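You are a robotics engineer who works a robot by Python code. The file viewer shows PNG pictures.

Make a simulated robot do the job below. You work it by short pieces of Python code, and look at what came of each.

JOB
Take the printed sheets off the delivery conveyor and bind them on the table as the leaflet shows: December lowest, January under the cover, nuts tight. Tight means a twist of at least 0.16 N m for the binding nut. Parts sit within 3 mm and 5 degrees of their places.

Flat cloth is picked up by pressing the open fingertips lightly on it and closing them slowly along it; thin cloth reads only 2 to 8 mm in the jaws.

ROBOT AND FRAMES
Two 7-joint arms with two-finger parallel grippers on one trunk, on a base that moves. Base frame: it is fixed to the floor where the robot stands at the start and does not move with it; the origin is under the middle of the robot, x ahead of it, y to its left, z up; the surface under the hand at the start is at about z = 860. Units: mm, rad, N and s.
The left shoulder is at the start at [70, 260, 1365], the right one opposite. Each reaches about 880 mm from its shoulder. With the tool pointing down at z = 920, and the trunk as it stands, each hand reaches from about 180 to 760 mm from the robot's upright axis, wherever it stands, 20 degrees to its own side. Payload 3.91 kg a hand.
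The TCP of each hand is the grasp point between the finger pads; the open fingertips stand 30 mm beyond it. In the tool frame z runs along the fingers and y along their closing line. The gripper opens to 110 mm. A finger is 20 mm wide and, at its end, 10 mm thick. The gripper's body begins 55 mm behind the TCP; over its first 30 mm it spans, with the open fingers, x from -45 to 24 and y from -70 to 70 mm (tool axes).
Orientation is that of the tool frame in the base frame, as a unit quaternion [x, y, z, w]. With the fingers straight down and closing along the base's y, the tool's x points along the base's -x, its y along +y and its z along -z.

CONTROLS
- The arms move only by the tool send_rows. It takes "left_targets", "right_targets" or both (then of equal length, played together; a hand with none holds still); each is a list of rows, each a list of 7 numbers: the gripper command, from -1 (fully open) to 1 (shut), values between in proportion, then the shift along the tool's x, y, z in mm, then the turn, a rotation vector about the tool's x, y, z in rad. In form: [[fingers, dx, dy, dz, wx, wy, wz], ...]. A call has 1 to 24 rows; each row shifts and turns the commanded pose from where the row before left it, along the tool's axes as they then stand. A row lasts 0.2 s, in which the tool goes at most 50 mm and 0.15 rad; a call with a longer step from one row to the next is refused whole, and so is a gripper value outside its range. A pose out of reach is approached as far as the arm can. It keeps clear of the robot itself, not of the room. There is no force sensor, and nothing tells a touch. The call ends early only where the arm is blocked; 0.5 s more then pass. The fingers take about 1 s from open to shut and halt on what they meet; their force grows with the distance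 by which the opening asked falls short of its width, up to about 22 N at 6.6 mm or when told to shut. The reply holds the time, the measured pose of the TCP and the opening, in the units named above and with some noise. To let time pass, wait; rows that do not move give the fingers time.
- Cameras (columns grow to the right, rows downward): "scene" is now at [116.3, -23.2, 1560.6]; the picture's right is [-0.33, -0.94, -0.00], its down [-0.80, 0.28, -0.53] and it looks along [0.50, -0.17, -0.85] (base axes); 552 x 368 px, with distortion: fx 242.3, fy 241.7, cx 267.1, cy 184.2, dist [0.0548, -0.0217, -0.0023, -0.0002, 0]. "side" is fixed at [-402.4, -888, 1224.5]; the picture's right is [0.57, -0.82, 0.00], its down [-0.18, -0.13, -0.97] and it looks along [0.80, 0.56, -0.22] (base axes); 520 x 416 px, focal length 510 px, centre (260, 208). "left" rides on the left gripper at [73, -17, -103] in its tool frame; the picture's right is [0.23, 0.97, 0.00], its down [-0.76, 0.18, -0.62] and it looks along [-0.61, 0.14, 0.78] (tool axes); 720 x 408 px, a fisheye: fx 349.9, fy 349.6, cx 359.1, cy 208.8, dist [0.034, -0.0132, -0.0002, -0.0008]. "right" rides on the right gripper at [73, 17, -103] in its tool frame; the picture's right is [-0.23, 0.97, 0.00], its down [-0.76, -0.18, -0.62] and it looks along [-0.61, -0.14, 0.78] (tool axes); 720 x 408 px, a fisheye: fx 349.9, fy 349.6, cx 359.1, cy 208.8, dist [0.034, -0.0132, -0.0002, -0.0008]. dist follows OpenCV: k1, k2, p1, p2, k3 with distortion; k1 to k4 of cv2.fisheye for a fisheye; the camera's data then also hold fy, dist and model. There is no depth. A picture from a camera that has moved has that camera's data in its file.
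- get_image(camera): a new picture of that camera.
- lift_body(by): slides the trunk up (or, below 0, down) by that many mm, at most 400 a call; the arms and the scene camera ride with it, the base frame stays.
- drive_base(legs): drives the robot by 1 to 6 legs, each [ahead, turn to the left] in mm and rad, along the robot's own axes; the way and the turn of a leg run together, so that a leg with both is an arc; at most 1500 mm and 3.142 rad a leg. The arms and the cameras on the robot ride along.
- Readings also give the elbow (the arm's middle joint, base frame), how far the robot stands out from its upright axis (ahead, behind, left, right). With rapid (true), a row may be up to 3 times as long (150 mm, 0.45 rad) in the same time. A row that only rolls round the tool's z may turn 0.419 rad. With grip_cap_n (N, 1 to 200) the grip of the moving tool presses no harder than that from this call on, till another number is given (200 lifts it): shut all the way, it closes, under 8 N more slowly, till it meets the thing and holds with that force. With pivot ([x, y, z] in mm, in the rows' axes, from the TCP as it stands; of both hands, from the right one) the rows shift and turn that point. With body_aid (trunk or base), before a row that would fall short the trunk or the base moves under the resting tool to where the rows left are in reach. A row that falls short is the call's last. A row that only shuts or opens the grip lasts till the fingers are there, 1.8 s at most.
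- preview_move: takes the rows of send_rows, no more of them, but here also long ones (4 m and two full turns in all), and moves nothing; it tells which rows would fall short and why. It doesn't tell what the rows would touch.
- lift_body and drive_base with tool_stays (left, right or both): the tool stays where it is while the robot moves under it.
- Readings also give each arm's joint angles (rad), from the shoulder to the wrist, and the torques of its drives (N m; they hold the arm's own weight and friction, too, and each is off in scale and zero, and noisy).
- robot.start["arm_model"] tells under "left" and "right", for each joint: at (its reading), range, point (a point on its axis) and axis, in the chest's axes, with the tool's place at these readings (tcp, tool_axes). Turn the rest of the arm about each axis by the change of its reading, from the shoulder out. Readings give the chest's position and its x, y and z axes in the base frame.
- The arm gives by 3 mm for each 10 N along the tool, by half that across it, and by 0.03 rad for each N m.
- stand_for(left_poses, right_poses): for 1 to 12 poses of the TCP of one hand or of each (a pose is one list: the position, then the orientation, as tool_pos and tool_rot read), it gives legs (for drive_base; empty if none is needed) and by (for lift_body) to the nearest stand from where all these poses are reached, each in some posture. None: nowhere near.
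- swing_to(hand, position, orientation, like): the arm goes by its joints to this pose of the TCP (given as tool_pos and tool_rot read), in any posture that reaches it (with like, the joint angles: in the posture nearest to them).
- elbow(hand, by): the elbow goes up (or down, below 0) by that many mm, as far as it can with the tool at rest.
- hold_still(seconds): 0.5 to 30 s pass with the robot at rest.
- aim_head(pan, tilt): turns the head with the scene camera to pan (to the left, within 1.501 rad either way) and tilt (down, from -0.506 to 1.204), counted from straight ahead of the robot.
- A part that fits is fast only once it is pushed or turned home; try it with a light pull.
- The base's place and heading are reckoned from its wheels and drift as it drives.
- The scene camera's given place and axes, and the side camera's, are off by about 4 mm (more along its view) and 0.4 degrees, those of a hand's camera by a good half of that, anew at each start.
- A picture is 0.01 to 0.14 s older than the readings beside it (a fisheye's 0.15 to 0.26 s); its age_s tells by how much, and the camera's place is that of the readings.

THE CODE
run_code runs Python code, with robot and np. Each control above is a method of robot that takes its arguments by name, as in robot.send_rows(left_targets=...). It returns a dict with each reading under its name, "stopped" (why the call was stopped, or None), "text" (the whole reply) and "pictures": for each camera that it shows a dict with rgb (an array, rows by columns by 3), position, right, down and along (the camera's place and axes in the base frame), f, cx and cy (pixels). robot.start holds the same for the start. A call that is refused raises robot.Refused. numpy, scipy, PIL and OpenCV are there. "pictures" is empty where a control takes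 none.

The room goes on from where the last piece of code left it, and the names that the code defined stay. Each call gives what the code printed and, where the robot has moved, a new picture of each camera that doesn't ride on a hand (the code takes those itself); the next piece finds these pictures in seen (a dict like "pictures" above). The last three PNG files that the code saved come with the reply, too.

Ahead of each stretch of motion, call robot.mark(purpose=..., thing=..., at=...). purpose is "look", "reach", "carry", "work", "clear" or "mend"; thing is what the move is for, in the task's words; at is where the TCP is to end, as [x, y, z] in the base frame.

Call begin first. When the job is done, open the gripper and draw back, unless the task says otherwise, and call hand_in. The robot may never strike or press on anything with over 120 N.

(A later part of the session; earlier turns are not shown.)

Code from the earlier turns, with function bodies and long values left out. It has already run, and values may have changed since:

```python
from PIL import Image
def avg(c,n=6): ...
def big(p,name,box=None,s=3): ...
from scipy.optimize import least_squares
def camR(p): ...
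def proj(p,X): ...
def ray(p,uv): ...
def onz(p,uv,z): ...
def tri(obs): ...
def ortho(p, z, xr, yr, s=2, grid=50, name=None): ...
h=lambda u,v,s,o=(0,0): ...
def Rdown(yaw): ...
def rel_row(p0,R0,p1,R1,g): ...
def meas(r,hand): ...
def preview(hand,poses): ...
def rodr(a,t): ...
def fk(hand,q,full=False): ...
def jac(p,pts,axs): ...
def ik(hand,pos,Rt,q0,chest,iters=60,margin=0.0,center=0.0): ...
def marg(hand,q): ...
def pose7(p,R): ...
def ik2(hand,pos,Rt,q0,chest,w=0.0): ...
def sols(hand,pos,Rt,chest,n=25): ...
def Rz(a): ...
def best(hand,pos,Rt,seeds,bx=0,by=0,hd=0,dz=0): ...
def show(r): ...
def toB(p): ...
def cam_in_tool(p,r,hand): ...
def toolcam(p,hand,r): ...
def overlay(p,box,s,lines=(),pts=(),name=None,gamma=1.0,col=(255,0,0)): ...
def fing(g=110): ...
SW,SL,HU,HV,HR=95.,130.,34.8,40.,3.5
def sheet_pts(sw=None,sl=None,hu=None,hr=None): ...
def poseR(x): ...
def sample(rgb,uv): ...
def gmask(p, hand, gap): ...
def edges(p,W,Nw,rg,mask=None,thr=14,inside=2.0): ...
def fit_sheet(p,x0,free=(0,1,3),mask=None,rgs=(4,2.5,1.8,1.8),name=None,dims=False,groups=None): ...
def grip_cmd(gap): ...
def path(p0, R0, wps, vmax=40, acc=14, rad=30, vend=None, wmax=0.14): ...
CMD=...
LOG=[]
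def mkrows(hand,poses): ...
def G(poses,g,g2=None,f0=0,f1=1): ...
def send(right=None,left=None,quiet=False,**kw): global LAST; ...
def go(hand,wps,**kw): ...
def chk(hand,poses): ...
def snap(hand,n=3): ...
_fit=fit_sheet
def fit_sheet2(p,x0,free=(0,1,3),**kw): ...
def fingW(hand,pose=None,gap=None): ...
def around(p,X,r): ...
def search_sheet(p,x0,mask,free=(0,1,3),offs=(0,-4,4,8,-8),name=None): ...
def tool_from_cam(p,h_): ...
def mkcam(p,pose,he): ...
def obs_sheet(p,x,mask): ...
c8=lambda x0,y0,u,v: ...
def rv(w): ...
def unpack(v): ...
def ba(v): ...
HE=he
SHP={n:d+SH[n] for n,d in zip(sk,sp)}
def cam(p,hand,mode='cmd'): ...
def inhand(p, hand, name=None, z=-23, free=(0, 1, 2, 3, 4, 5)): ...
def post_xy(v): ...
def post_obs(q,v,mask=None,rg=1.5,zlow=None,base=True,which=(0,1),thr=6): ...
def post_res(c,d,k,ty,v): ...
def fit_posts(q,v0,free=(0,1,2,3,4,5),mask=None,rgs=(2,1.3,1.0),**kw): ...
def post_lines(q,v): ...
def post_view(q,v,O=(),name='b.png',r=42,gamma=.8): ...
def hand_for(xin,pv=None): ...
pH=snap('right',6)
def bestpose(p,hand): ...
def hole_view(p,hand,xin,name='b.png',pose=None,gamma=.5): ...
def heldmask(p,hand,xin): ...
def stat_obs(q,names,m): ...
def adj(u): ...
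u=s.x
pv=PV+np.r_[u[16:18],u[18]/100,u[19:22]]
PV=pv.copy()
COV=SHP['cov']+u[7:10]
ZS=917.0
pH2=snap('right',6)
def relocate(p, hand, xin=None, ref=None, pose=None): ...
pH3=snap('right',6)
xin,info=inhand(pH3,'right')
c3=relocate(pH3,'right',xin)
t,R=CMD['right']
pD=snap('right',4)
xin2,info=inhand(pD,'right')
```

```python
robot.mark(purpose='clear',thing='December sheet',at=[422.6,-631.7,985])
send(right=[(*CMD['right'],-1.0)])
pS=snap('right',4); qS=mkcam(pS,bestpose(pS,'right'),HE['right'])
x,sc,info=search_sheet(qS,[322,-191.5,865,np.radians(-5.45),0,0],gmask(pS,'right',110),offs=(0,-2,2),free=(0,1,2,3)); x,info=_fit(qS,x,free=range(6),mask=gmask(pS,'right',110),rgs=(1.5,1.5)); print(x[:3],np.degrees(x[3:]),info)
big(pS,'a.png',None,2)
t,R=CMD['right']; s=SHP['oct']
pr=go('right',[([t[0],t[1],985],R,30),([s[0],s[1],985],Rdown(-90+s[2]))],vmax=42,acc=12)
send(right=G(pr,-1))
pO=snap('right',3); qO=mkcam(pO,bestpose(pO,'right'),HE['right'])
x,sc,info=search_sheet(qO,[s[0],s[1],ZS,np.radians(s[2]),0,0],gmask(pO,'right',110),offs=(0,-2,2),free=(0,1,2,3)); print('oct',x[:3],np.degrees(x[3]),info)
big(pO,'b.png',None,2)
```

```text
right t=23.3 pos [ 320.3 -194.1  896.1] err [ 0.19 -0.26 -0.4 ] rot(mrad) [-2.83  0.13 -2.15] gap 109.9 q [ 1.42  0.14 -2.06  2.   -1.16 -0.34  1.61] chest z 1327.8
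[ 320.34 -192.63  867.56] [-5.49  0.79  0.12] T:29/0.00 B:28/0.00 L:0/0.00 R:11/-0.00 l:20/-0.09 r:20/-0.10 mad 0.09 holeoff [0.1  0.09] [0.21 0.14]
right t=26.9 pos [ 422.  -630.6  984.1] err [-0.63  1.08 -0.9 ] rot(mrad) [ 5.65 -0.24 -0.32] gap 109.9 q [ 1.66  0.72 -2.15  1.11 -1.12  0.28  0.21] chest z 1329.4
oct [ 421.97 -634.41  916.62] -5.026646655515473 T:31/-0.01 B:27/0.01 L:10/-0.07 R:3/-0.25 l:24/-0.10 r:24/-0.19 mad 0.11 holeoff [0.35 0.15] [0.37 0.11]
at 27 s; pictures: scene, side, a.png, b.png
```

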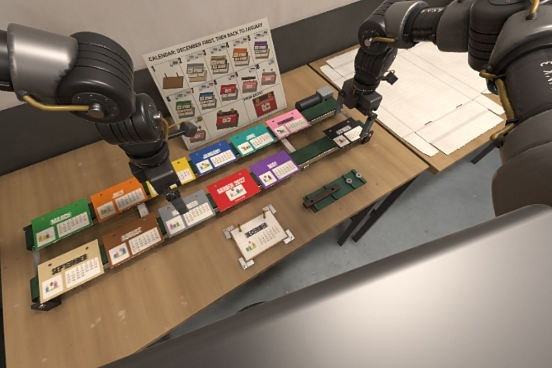

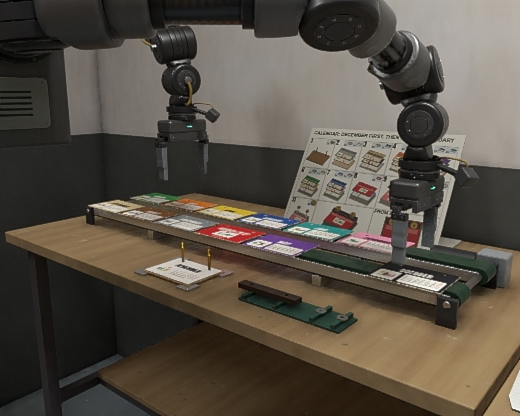

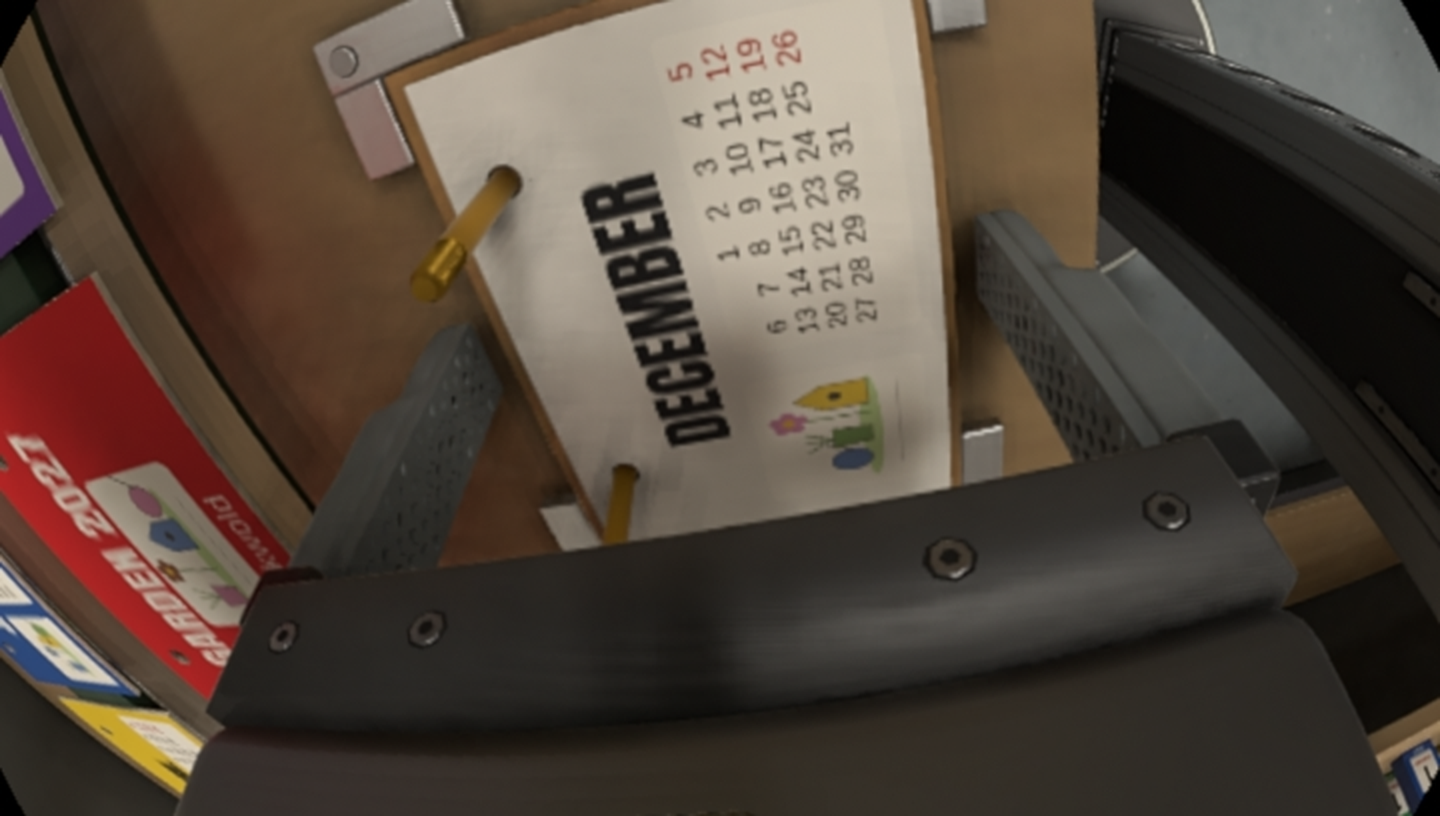

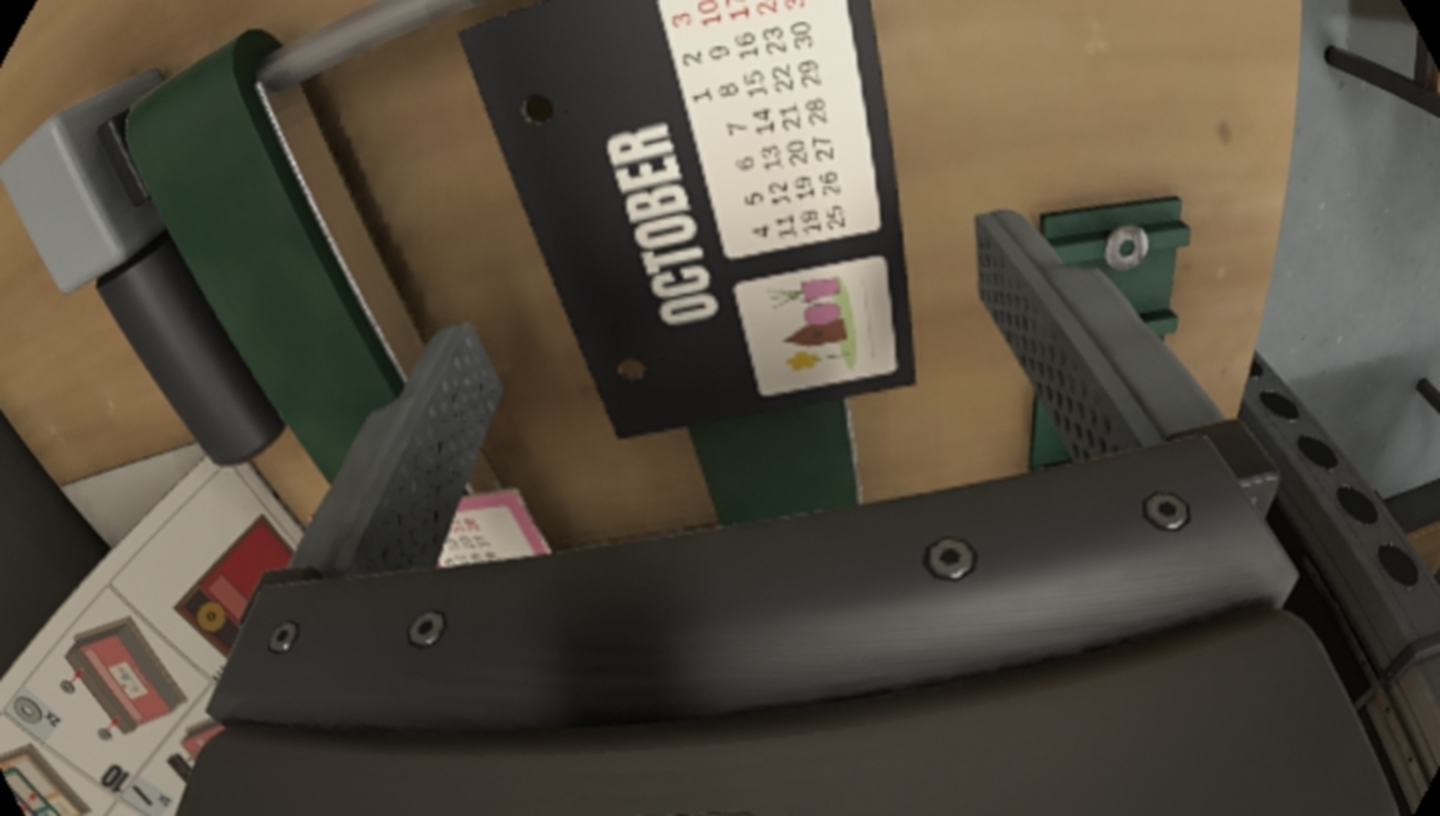

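```python
sh=np.array([-1.6,-0.4]); PV[:2]+=sh; COV[:2]+=sh
SHP['oct']=np.array([422.0,-634.3,-5.03]); ZTOP=867.3
NAMES=dict(nov='November',oct='October',sep='September',aug='August',jul='July',jun='June',may='May',apr='April',mar='March',feb='February',jan='January',cov='cover')
OFF={'right':np.array([0.,0.]),'left':np.array([0.,0.])}   # learnt command offsets over the posts
XIN={}
def pick(hand,n,via=()):
    s=SHP[n]; R=Rdown(-90+s[2]); robot.mark(purpose='reach',thing=NAMES[n]+' sheet',at=[float(s[0]),float(s[1]),941.5])
    t,_=CMD[hand]; wps=list(via)
    if via or t[2]>990: wps.append(([s[0],s[1],978],R,22))
    send(**{hand:G(go(hand,wps+[([s[0],s[1],941.5],R)],vmax=40,acc=11,vend=4),-1)})
    p=snap(hand,2); q=mkcam(p,(np.zeros(3),Rdown(-90)),HE[hand])
    x,sc,info=search_sheet(q,[0,0,-24.5,0,0,0],gmask(p,hand,110),offs=(0,-3,3),free=(0,1,2,3)); print('before closing',x[:3],round(np.degrees(x[3]),2),'score',sc)
    if sc<60 or abs(x[0])>5 or abs(x[1])>6 or not -27<x[2]<-21: big(p,'a.png',None,2); raise RuntimeError('check the grasp')
    send(**{hand:[(*CMD[hand],1.0)]},grip_cap_n=12,quiet=True)
    p=snap(hand,3); XIN[hand],info=inhand(p,hand); print('gap',p['gap'],'in hand',XIN[hand][:3],np.degrees(XIN[hand][3:]),info)
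    if not 92.5<p['gap']<96: raise RuntimeError('bad grip')
def carry_path(hand,gap):
    xy,Rp,hz=hand_for(XIN[hand]); xy=xy+OFF[hand]; zh=PV[3]+gap-hz; t,R=CMD[hand]
    return go(hand,[([t[0],t[1],974],R,20),([*xy,974],Rp,16),([*xy,zh],Rp)],vmax=40,acc=11,vend=3.5)
def hole_view2(p,hand,xin,pose,name='b.png',gamma=.5):
    # green: post tops as relocated by the cover; red: where they would show if exactly under the holes
    q=mkcam(p,pose,HE[hand]); Hr=pose[1]@Rdown(-90).T; a=np.linspace(0,2*np.pi,25); ims=[]; ims2=[]
    for k,s_ in enumerate((1,-1)):
        c=pose[0]+Hr@(poseR(xin)@[HU,s_*HV,0]+xin[:3]); b=around(q,c,12); pc=post_xy(PV)[k]
        print('post-hole',pc-c[:2],'gap',round(c[2]-PV[3],2))
        circ=lambda c_,r,z: np.c_[c_[0]+r*np.cos(a),c_[1]+r*np.sin(a),0*a+z]
        ims.append(overlay(q,b,20,gamma=gamma)); A=overlay(q,b,20,[circ(pc,2.7,PV[3])],gamma=gamma,col=(0,255,0)); B=overlay(q,b,20,[circ(c,2.7,PV[3])],gamma=gamma,col=(255,0,0))
        ims2.append(np.where((A!=ims[-1]).any(2)[...,None],A,B))
    Image.fromarray(np.vstack([np.hstack(ims),np.hstack(ims2)])).save(name)
def look(hand,reloc=True):
    p=snap(hand,5); XIN[hand],info=inhand(p,hand); print('in hand',XIN[hand][:3],np.degrees(XIN[hand][3:]))
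    c=relocate(p,hand,XIN[hand]) if reloc else bestpose(p,hand); print('true-cmd',c[0]-p['cmd'][0]); hole_view2(p,hand,XIN[hand],c); return p
def carry(hand,n,gap=3.5):
    pr=carry_path(hand,gap); robot.mark(purpose='carry',thing=NAMES[n]+' sheet',at=[float(pr[-1][0][0]),float(pr[-1][0][1]),float(ZTOP+31)])
    send(**{hand:G(pr,1.0)}); return look(hand)
pick('left','nov')
chk('left',carry_path('left',5)+[(np.array([321,-194,898.]),Rdown(-95.4))])
```

```text
left t=29.1 pos [475.2 -62.9 939.7] err [ 1.28  0.35 -1.8 ] rot(mrad) [2.98 2.67 2.15] gap 110.0 q [ 1.66  0.1  -2.21  1.74 -0.94 -0.01 -1.33] chest z 1329.4
before closing [ -1.79  -0.01 -23.96] -0.32 score 104
gap 94.2 in hand [ -0.38  -0.25 -23.67] [-0.18 -0.35 -0.18] T:17/-0.10 B:21/-0.00 L:0/0.00 R:8/-0.00 l:24/0.04 r:24/0.01 mad 0.10 holeoff [-0.02  0.02] [ 0.1  -0.02]
left preview: every row is in reach
at 30 s; pictures: scene, side
```

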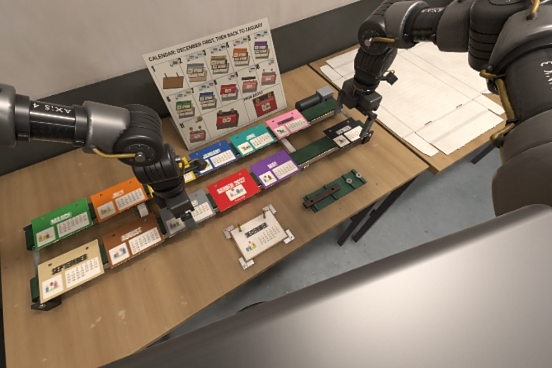

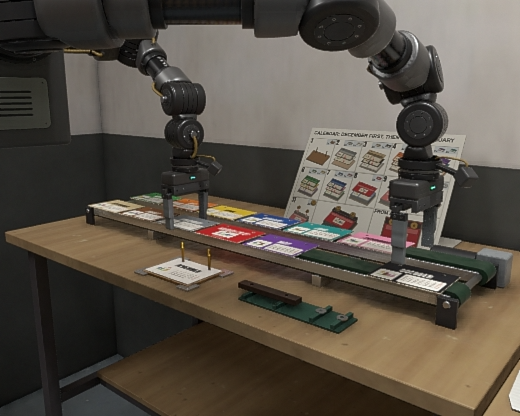

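```python
p=carry('left','nov',gap=4.5); big(p,'a.png',None,2)
```

```text
left t=33.6 pos [ 322.2 -191.   938.4] err [ 1.08  0.73 -0.97] rot(mrad) [-5.78 -2.57 -4.22] gap 94.2 q [ 1.54 -0.3  -2.02  1.65 -1.13 -0.06 -0.98] chest z 1328.0
in hand [ -0.34  -0.23 -23.58] [-0.2  -0.37 -0.09]
relocate [-0.51 -0.15 -0.05 -0.19  1.55  0.79] n 84
true-cmd [ 0.4   0.12 -0.79]
post-hole [-0.6   0.16] gap 3.54
post-hole [-0.26  0.12] gap 4.08
at 34 s; pictures: scene, side, b.png, a.png
```

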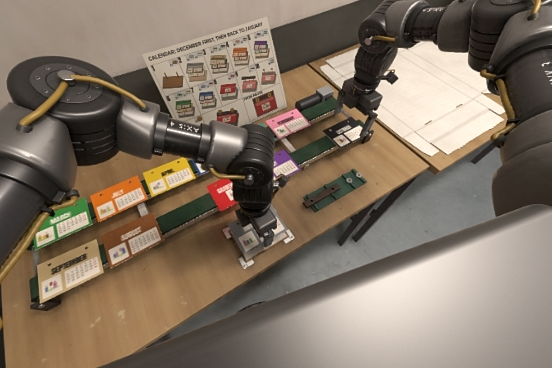

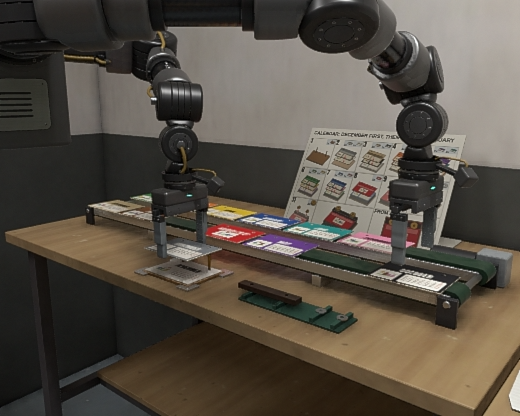

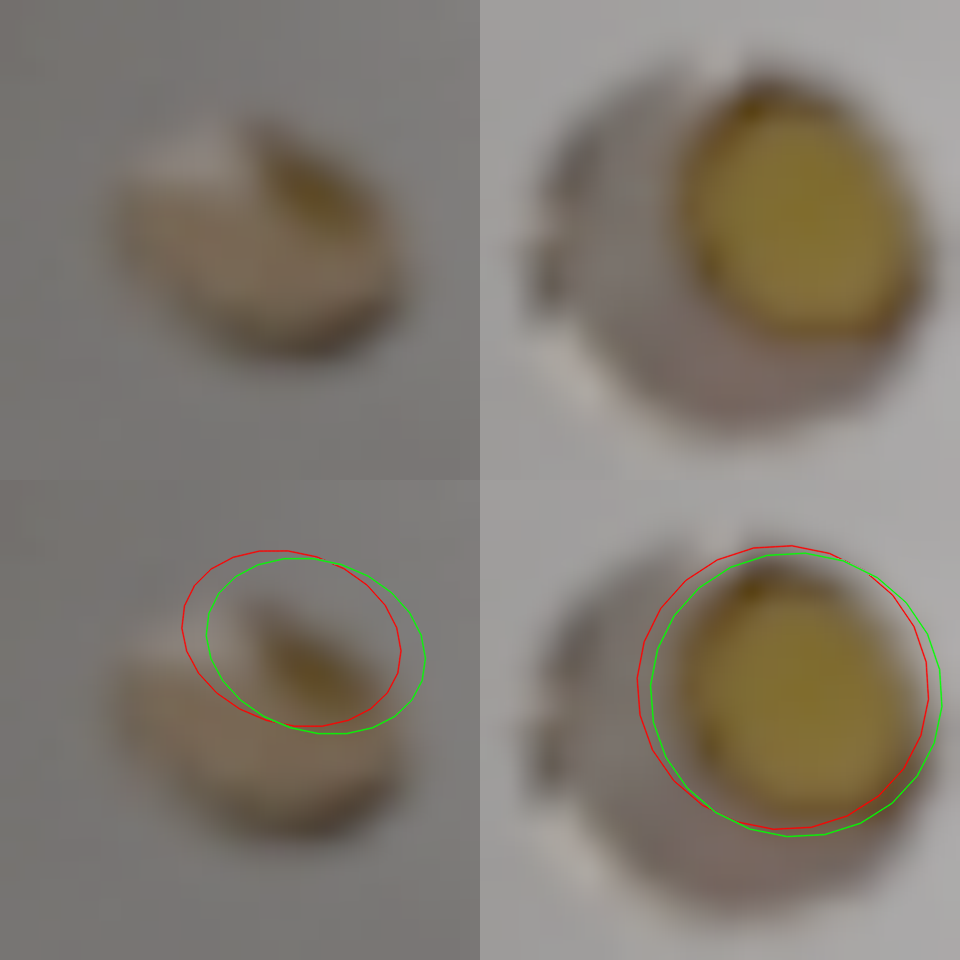

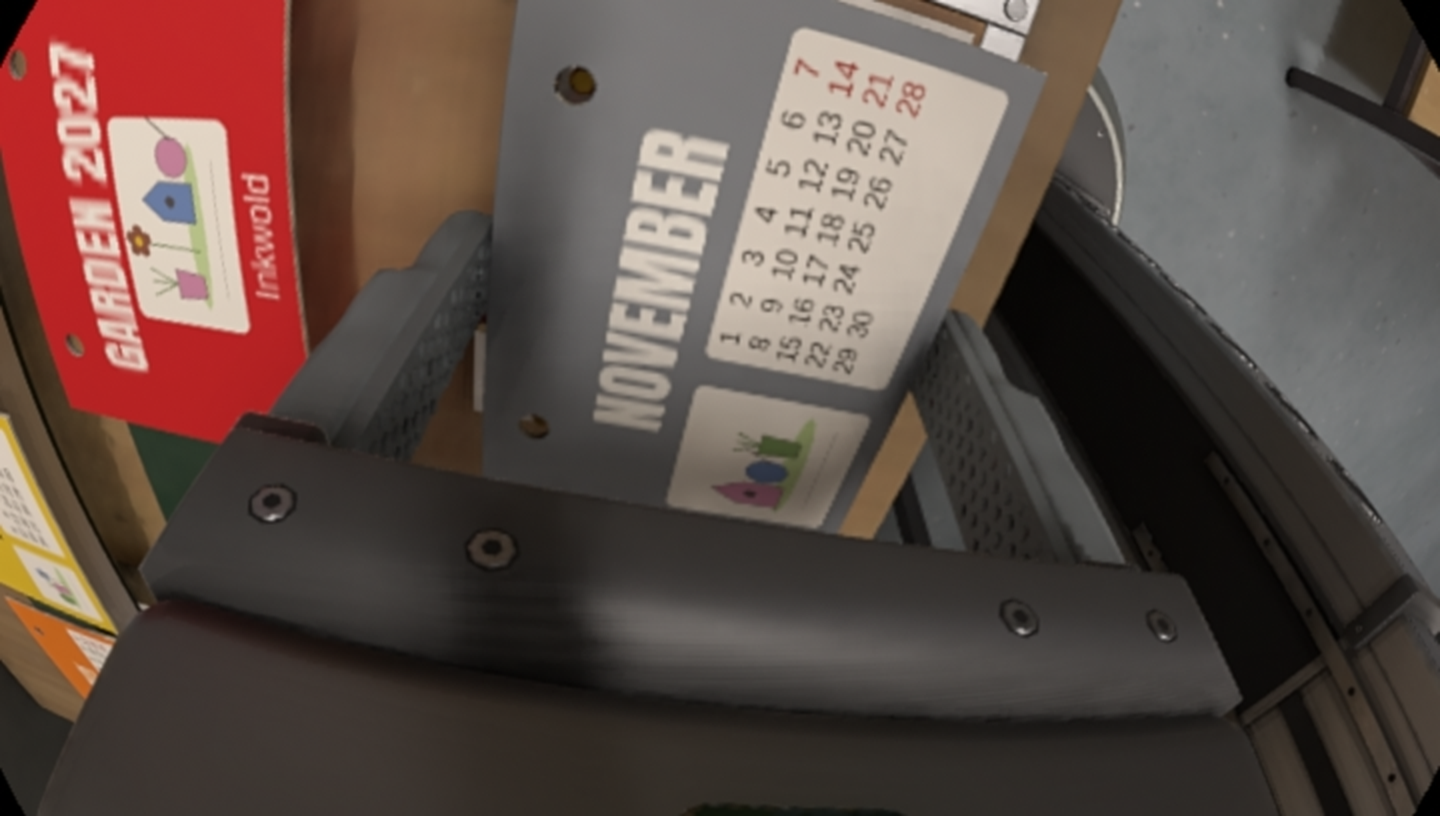

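```python
YOFF={'right':0.,'left':0.}
def holes_z(x): return np.array([(poseR(x)@[HU,s_*HV,0]+x[:3])[2] for s_ in (1,-1)])
def thread(hand,d=(0,0),dyaw=0.,depth=7.5):
    t,R=CMD[hand]; R2=Rz(dyaw)@R; arm=Rz(PV[2])@[HU,0,0]; t2=t+np.r_[d,0]+arm-Rz(dyaw)@arm
    x0=XIN[hand]; zs=[0.8,2.5,5,depth] if np.linalg.norm(d)>0.25 else [2,5,depth]
    send(**{hand:[(t2-[0,0,z],R2,1.0) for z in zs]},quiet=True)
    p=snap(hand,3); x,info=inhand(p,hand,z=x0[2]); dz=holes_z(x)-holes_z(x0); print('holes rose in the hand by',dz,'shift',x[:2]-x0[:2])
    q=mkcam(p,(np.zeros(3),Rdown(-90)),HE[hand])
    Image.fromarray(np.hstack([overlay(q,around(q,poseR(x)@[HU,s_*HV,0]+x[:3],20),10,gamma=.6) for s_ in (1,-1)])).save('c.png')
    if np.abs(dz).max()>0.8: raise RuntimeError('sheet caught on a post')
def seat(hand,n,nxt):
    global ZTOP
    t,R=CMD[hand]
    send(**{hand:G(go(hand,[([t[0],t[1],ZTOP+31.8],R)],vmax=14,acc=5,vend=3.5),1.0)},quiet=True)
    p=snap(hand,1); x,info=inhand(p,hand,z=XIN[hand][2]); dz=holes_z(x)-holes_z(XIN[hand]); print('at the bottom, holes rose by',dz)
    if np.abs(dz).max()>2: big(p,'a.png',None,2); raise RuntimeError('sheet dragged')
    robot.mark(purpose='clear',thing=NAMES[n]+' sheet',at=[float(v) for v in nxt])
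    send(**{hand:[(*CMD[hand],-1.0)]},quiet=True)
    p=snap(hand,4); q=mkcam(p,bestpose(p,hand),HE[hand]); m=gmask(p,hand,110)
    x,sc,info=search_sheet(q,[320.4,-192.2,ZTOP+1.2,PV[2],0,0],m,offs=(0,-2,2),free=(0,1,2,3)); x,info=_fit(q,x,free=range(6),mask=m,rgs=(1.5,1.5))
    print(n,'lies at',x[:3],np.degrees(x[3:]),'stack was',ZTOP); big(p,'a.png',None,1.5); STACK.append((n,hand,x)); return x
def away(hand,n,z=985):
    t,R=CMD[hand]; s=SHP[n]
    send(**{hand:G(go(hand,[([t[0],t[1],z],R,30),([s[0],s[1],z],Rdown(-90+s[2]))],vmax=42,acc=12),-1)},quiet=True)
    p=snap(hand,3); q=mkcam(p,bestpose(p,hand),HE[hand])
    x,sc,info=search_sheet(q,[s[0],s[1],ZS,np.radians(s[2]),0,0],gmask(p,hand,110),offs=(0,-3,3),free=(0,1,2,3)); print(n,'seen at',x[:3],round(np.degrees(x[3]),2),'expected',s,'score',sc)
    if sc>60 and abs(x[2]-ZS)<3: SHP[n]=np.array([x[0],x[1],np.degrees(x[3])])
    return p
STACK=[]
thread('left',(-0.9,0.0),0.004,8)
x=seat('left','nov',[499.5,220.3,985])
```

```text
holes rose in the hand by [-0.02  0.2 ] shift [-0.06  0.03]
at the bottom, holes rose by [-0.2  -0.08]
nov lies at [ 320.39 -191.11  870.49] [-5.53 -0.   -0.  ] stack was 867.3
at 37 s; pictures: scene, side, c.png, a.png
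```

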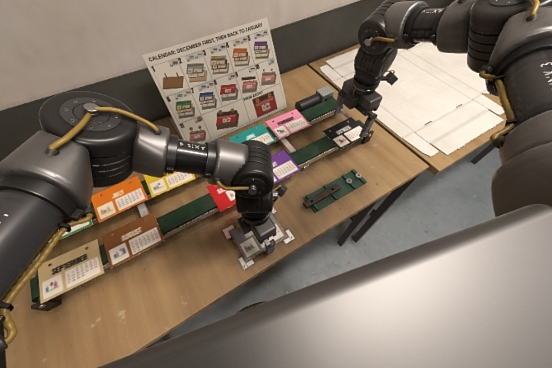

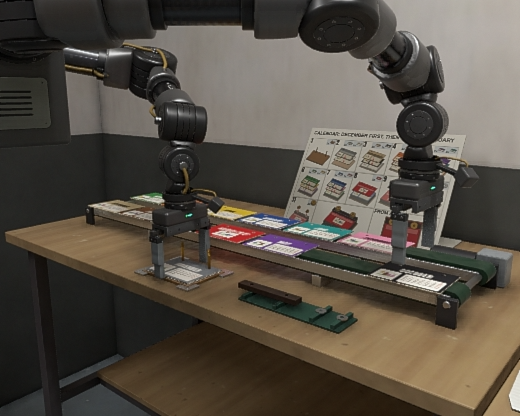

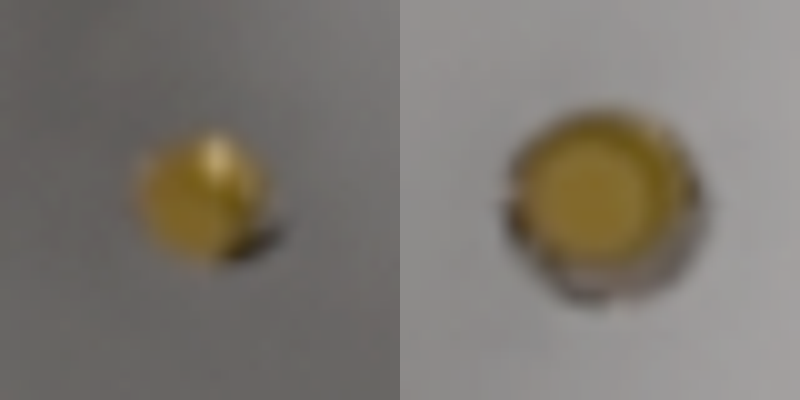

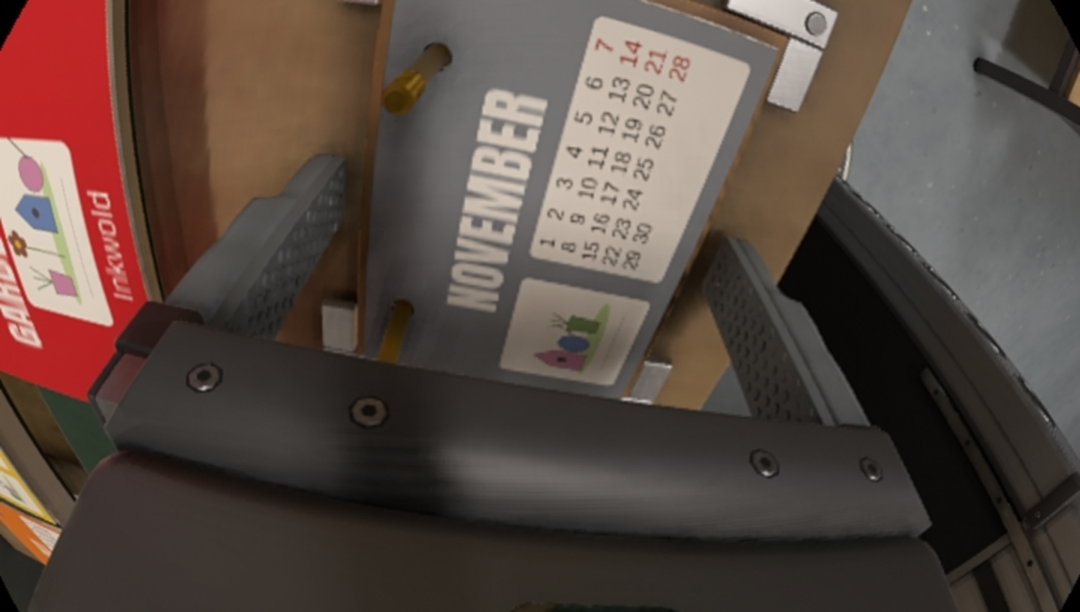

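```python
ZTOP=870.0; OFF['left']=np.array([-0.8,0.0]); YOFF['left']=0.004
def carry_path(hand,gap):
    xy,Rp,hz=hand_for(XIN[hand],PV+[0,0,YOFF[hand],0,0,0]); xy=xy+OFF[hand]; zh=PV[3]+gap-hz; t,R=CMD[hand]
    return go(hand,[([t[0],t[1],974],R,20),([*xy,974],Rp,16),([*xy,zh],Rp)],vmax=40,acc=11,vend=3.5)
p=away('left','sep'); big(p,'a.png',None,1.5)
pick('right','oct')
p=carry('right','oct',gap=3.5)
```

```text
sep seen at [499.5  225.72 917.58] -7.18 expected [499.54 220.3   -6.87] score 138
right t=42.0 pos [ 421.7 -632.8  940.9] err [-0.3  1.5 -0.6] rot(mrad) [1.47 1.35 1.5 ] gap 109.9 q [ 1.54  0.7  -2.1   1.02 -1.08  0.26  0.17] chest z 1329.6
before closing [ -0.32   1.91 -25.  ] -0.12 score 101
gap 94.3 in hand [  0.48   2.32 -23.03] [-0.07  1.57 -0.25] T:20/-0.09 B:17/0.02 L:0/0.00 R:8/0.16 l:24/-0.35 r:17/-0.42 mad 0.12 holeoff [0.09 0.24] [ 0.04 -0.15]
right t=47.6 pos [ 320.9 -193.1  939.4] err [0.86 1.11 0.5 ] rot(mrad) [-1.35  1.48 -0.85] gap 94.3 q [ 1.55  0.14 -2.02  2.1  -1.19 -0.24  1.71] chest z 1319.6
in hand [  0.06   2.27 -23.49] [-0.12 -0.08  0.  ]
relocate [ 0.16 -0.07 -0.47 -2.02 -1.88 -2.42] n 116
true-cmd [ 0.43  0.86 -0.24]
post-hole [-0.21 -0.57] gap 3.67
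post-hole [ 0.2  -0.61] gap 3.92
at 48 s; pictures: scene, side, a.png, b.png
```

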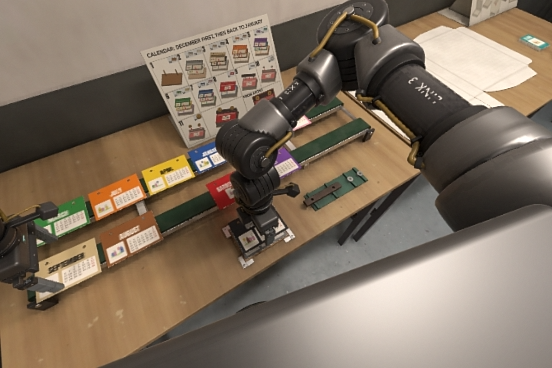

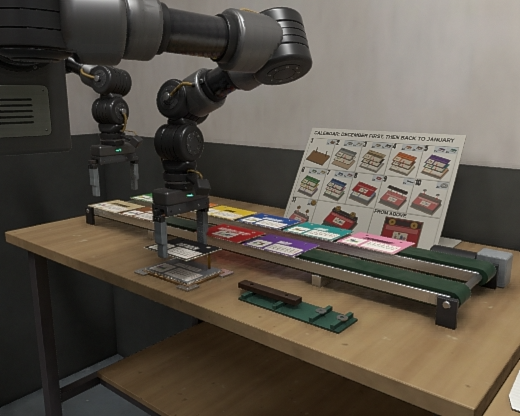

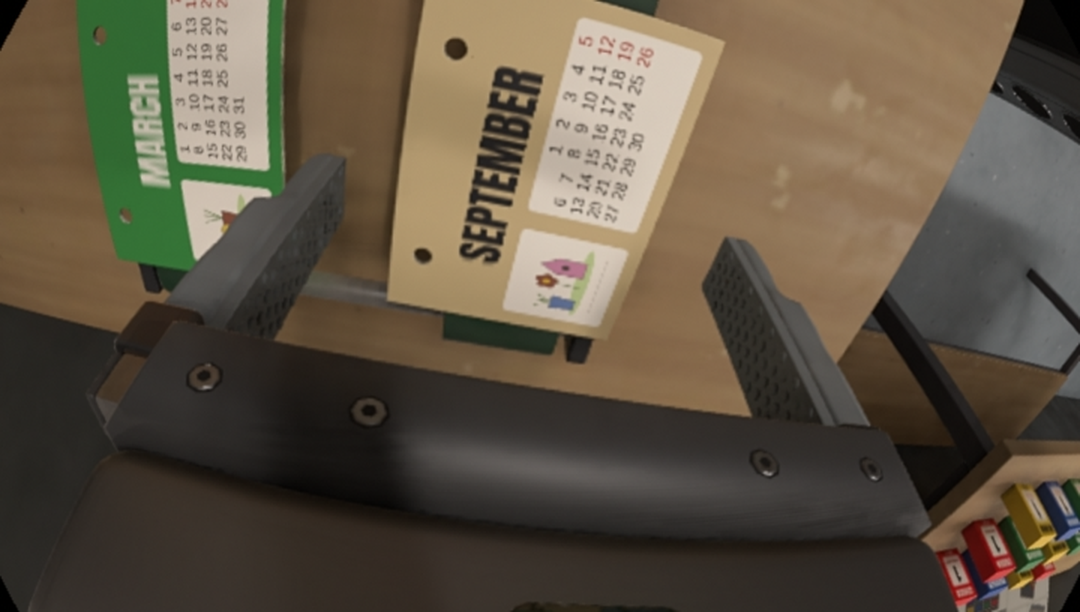

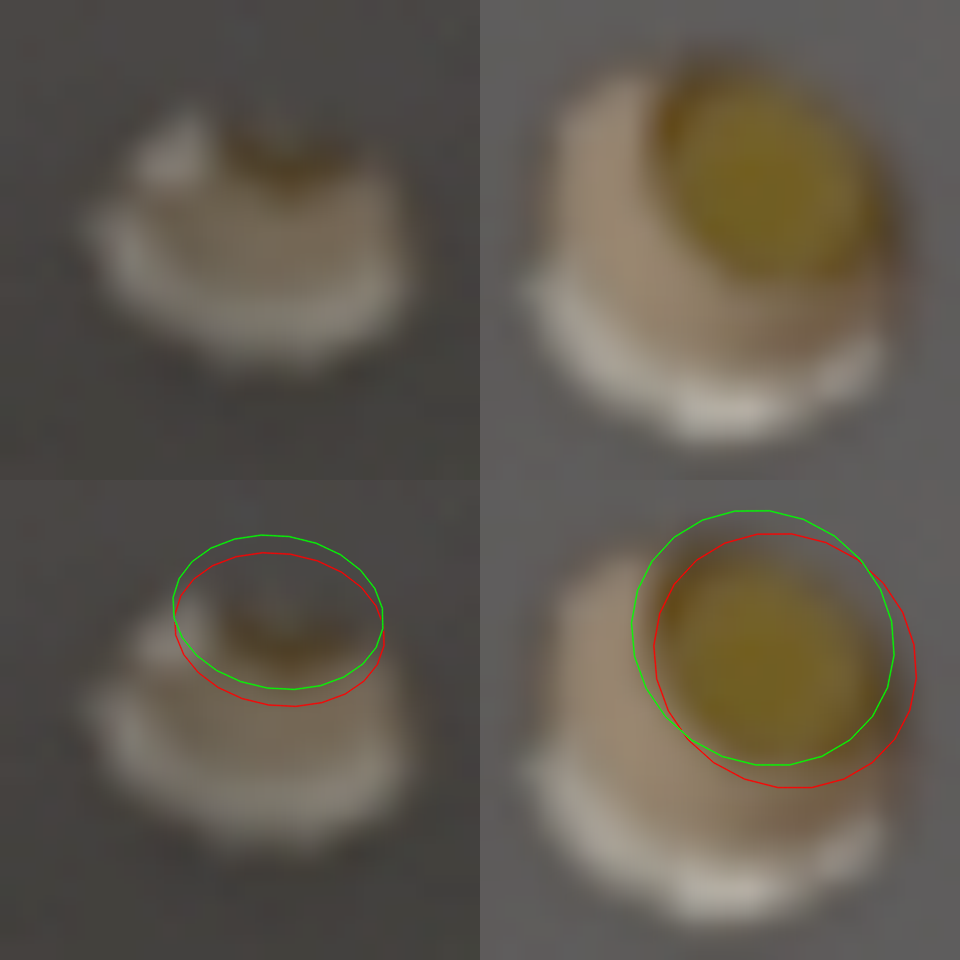

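```python
thread('right',(-0.2,-0.65),0.002,7.5); OFF['right']=np.array([-0.2,-0.65]); YOFF['right']=0.002
x=seat('right','oct',[587.5,-360.5,985]); ZTOP=max(ZTOP+1.5,min(x[2],ZTOP+2.5))
p=away('right','jun')
pick('left','sep')
p=carry('left','sep',gap=4.0)
```

```text
holes rose in the hand by [-0.05  0.15] shift [-0.1  -0.03]
at the bottom, holes rose by [0.04 0.29]
oct lies at [ 319.24 -192.21  872.33] [-5.52 -0.4   0.26] stack was 870.0
jun seen at [ 587.98 -360.09  917.49] -4.81 expected [ 587.46 -360.5    -4.83] score 132
left t=55.5 pos [498.8 226.  941.8] err [-0.7   0.28  0.3 ] rot(mrad) [-0.18 -2.82 -0.75] gap 109.7 q [ 1.61  0.95 -2.12  2.06 -1.09 -0.22 -1.9 ] chest z 1324.6
before closing [  0.22  -3.86 -26.83] 0.09 score 62
gap 94.7 in hand [ -0.37  -3.47 -23.79] [0.06 0.38 0.05] T:17/-0.11 B:13/-0.01 L:0/0.00 R:6/0.00 l:24/-0.00 r:24/-0.01 mad 0.02 holeoff [0.01 0.02] [ 0.07 -0.03]
left t=60.9 pos [ 320.9 -187.8  938.1] err [ 0.31  0.86 -1.33] rot(mrad) [2.96 2.69 0.21] gap 94.3 q [ 1.55 -0.29 -1.98  1.67 -1.17 -0.06 -0.97] chest z 1319.0
in hand [ -0.29  -3.49 -23.88] [0.01 0.52 0.01]
relocate [ 0.48 -0.81  1.85 -0.03  0.65  0.43] n 89
true-cmd [ 0.36 -0.32  0.95]
post-hole [0.54 0.3 ] gap 4.79
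post-hole [0.3  0.32] gap 4.57
at 61 s; pictures: scene, side, c.png, a.png, b.png
```

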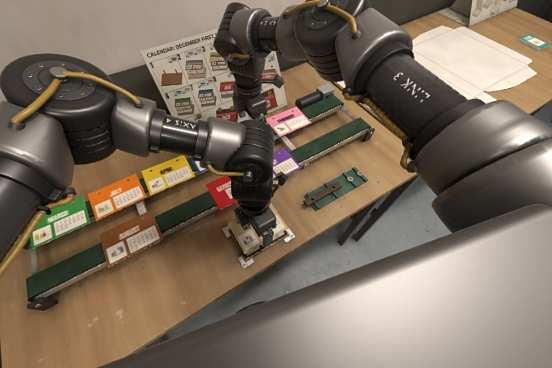

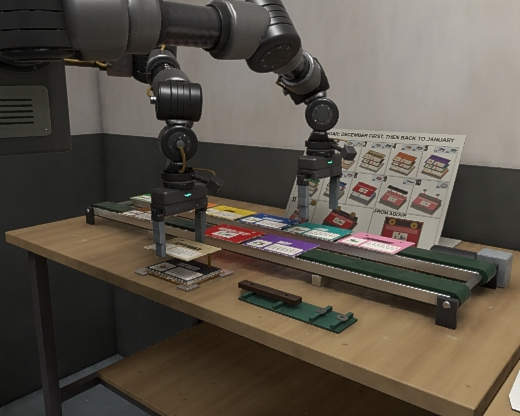

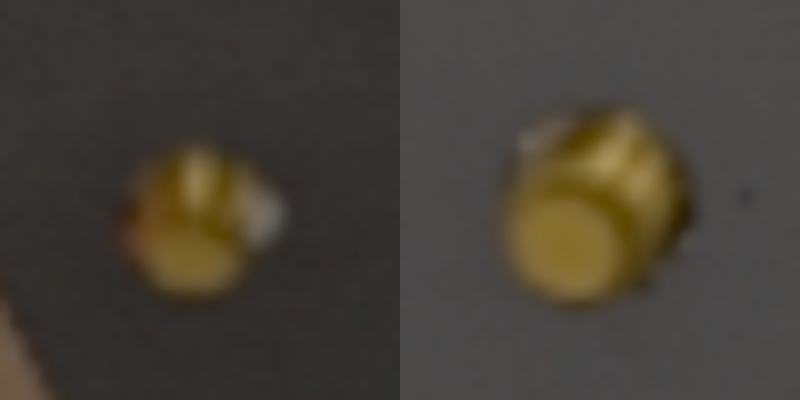

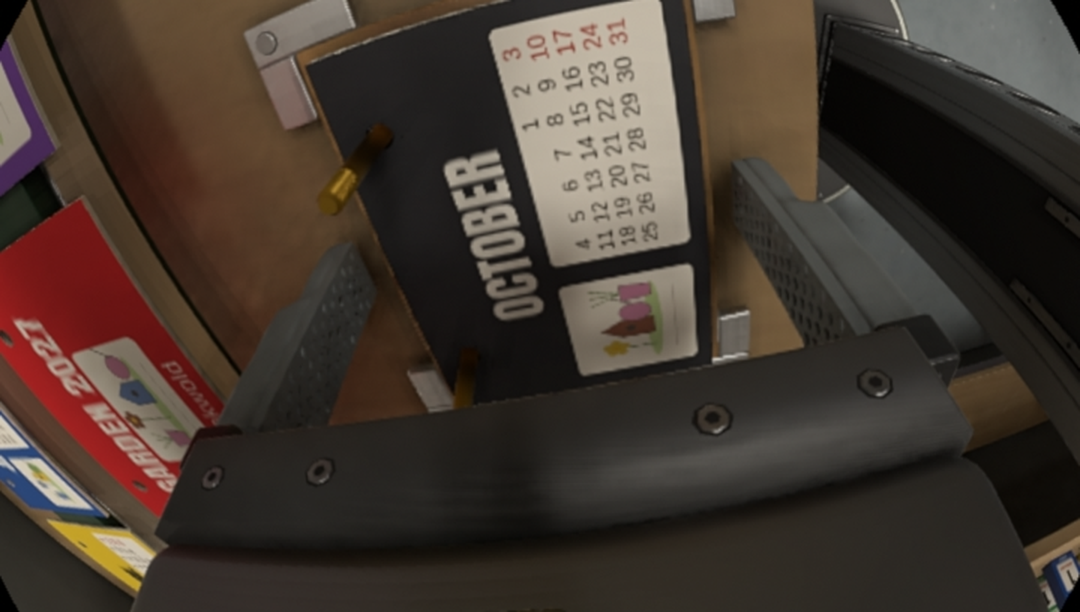

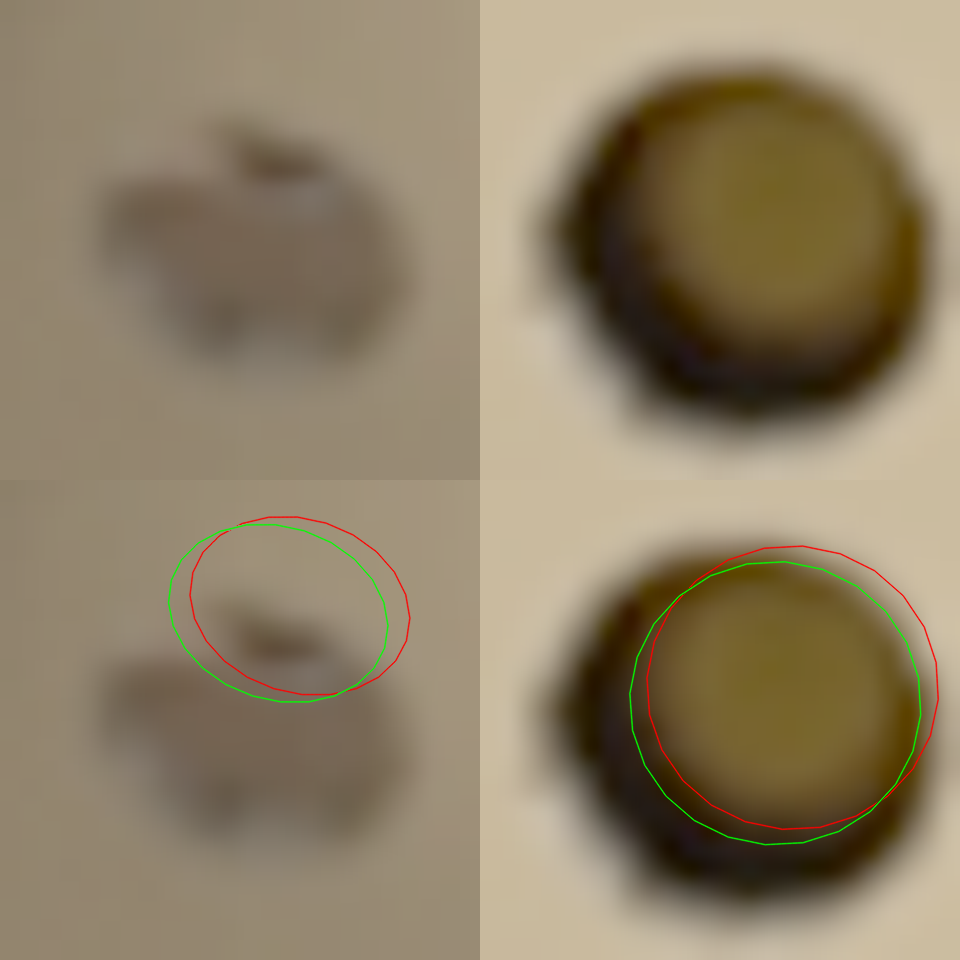

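```python
def carry(hand,n,gap=3.5):
    pr=carry_path(hand,gap); robot.mark(purpose='carry',thing=NAMES[n]+' sheet',at=[float(pr[-1][0][0]),float(pr[-1][0][1]),float(ZTOP+31.8)])
    send(**{hand:G(pr+pr[-1:],1.0)}); return look(hand)
def up(hand,z=978):
    t,R=CMD[hand]; return ([t[0],t[1],z],R,25)
def seat2(hand,n,nxt):
    global ZTOP
    x=seat(hand,n,nxt); ZTOP=max(ZTOP+1.5,min(x[2],ZTOP+2.5))
thread('left',(0.1,0),0.0,8.5)
seat2('left','sep',[321,-190,960])
pick('left','aug',via=[up('left')])
p=carry('left','aug',gap=4.0)
```

```text
holes rose in the hand by [0.5  0.39] shift [-0.05  0.02]
at the bottom, holes rose by [ 0.27 -0.02]
sep lies at [ 319.98 -191.55  873.81] [-5.31  0.1   0.07] stack was 872.3251995600951
left t=67.8 pos [488.5  79.8 939.8] err [ 1.18  1.38 -1.7 ] rot(mrad) [ 4.3   1.22 -1.65] gap 109.8 q [ 1.59  0.53 -2.08  1.99 -1.11 -0.18 -1.51] chest z 1323.9
before closing [ -1.56   1.75 -24.78] 0.23 score 94
gap 94.5 in hand [ -0.26   1.39 -23.46] [-0.17 -0.31 -0.1 ] T:8/-0.18 B:19/0.00 L:0/0.00 R:10/0.01 l:24/-0.22 r:24/-0.00 mad 0.11 holeoff [-0.06  0.16] [0.07 0.08]
left t=73.1 pos [ 320.5 -192.6  936.7] err [ 0.46  0.88 -1.99] rot(mrad) [-5.53  3.07 -6.59] gap 94.5 q [ 1.53 -0.29 -1.94  1.66 -1.21 -0.07 -0.98] chest z 1312.9
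in hand [ -0.24   1.39 -23.48] [-0.12 -0.19 -0.18]
relocate [-0.6  -0.99  2.38 -0.62  0.8   1.54] n 87
true-cmd [-0.11  0.06  1.06]
post-hole [1.02 0.18] gap 4.5
post-hole [0.97 0.18] gap 5.18
at 73 s; pictures: scene, side, c.png, a.png, b.png
```

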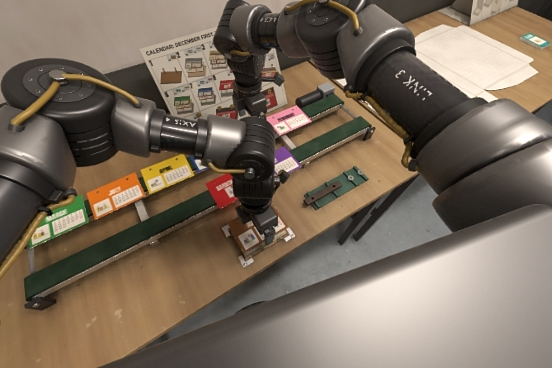

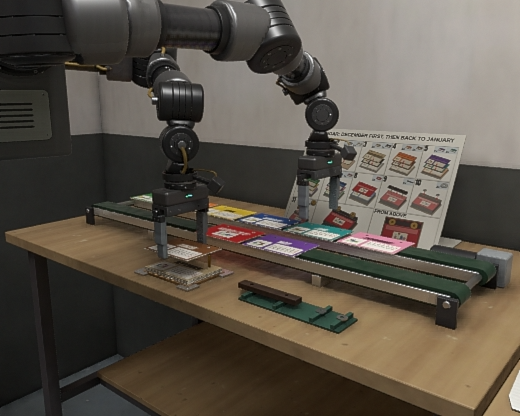

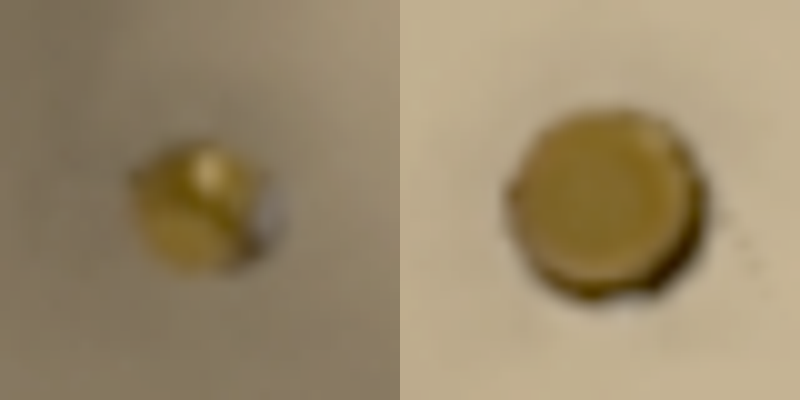

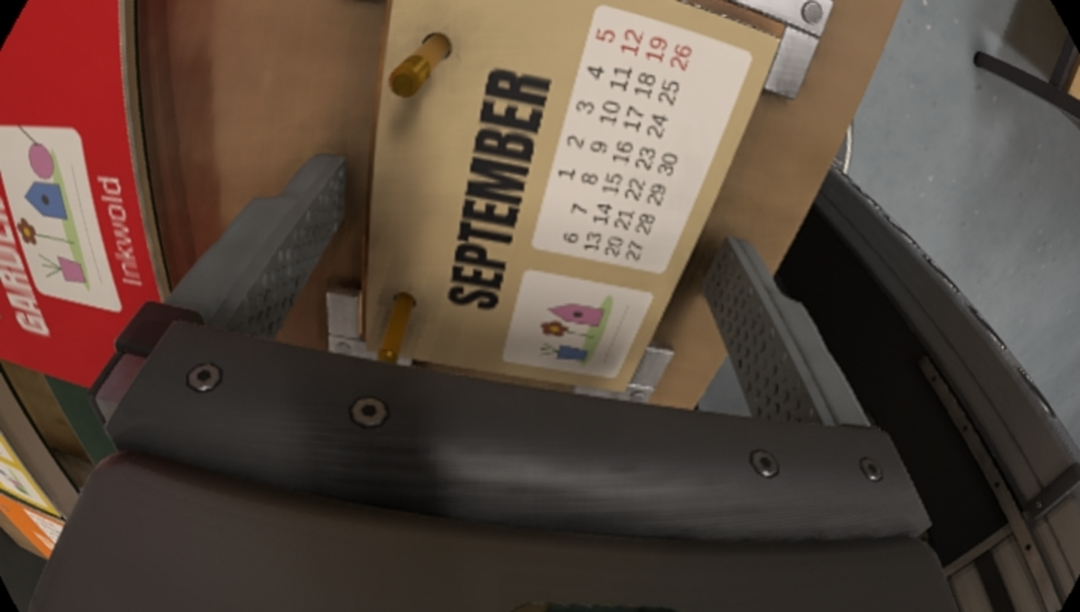

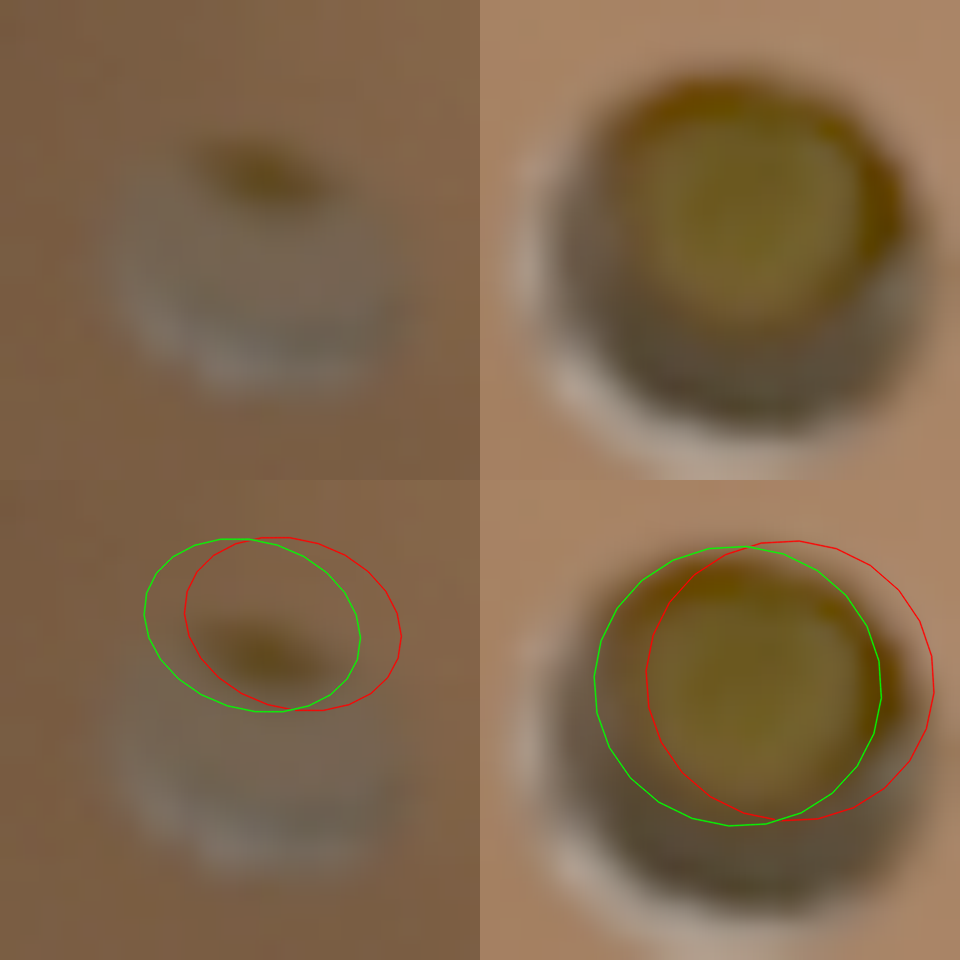

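```python
thread('left',(0.6,0.1),0.0,8.5); OFF['left']=np.array([-0.45,0.0])
seat2('left','aug',[321,-190,960])
pick('left','jul',via=[up('left')])
pJ=LOG[-1][1]; big(pJ,'d.png',None,1.5)
p=carry('left','jul',gap=3.5)
```

```text
holes rose in the hand by [0.74 1.04] shift [-0.23  0.03]
Traceback (most recent call last):
  File "code43", line 2, in <module>
    thread('left',(0.6,0.1),0.0,8.5); OFF['left']=np.array([-0.45,0.0])
    ~~~~~~^^^^^^^^^^^^^^^^^^^^^^^^^^
  File "code39", line 11, in thread
    if np.abs(dz).max()>0.8: raise RuntimeError('sheet caught on a post')
                             ^^^^^^^^^^^^^^^^^^^^^^^^^^^^^^^^^^^^^^^^^^^^
RuntimeError: sheet caught on a post
at 74 s; pictures: scene, side, c.png
```

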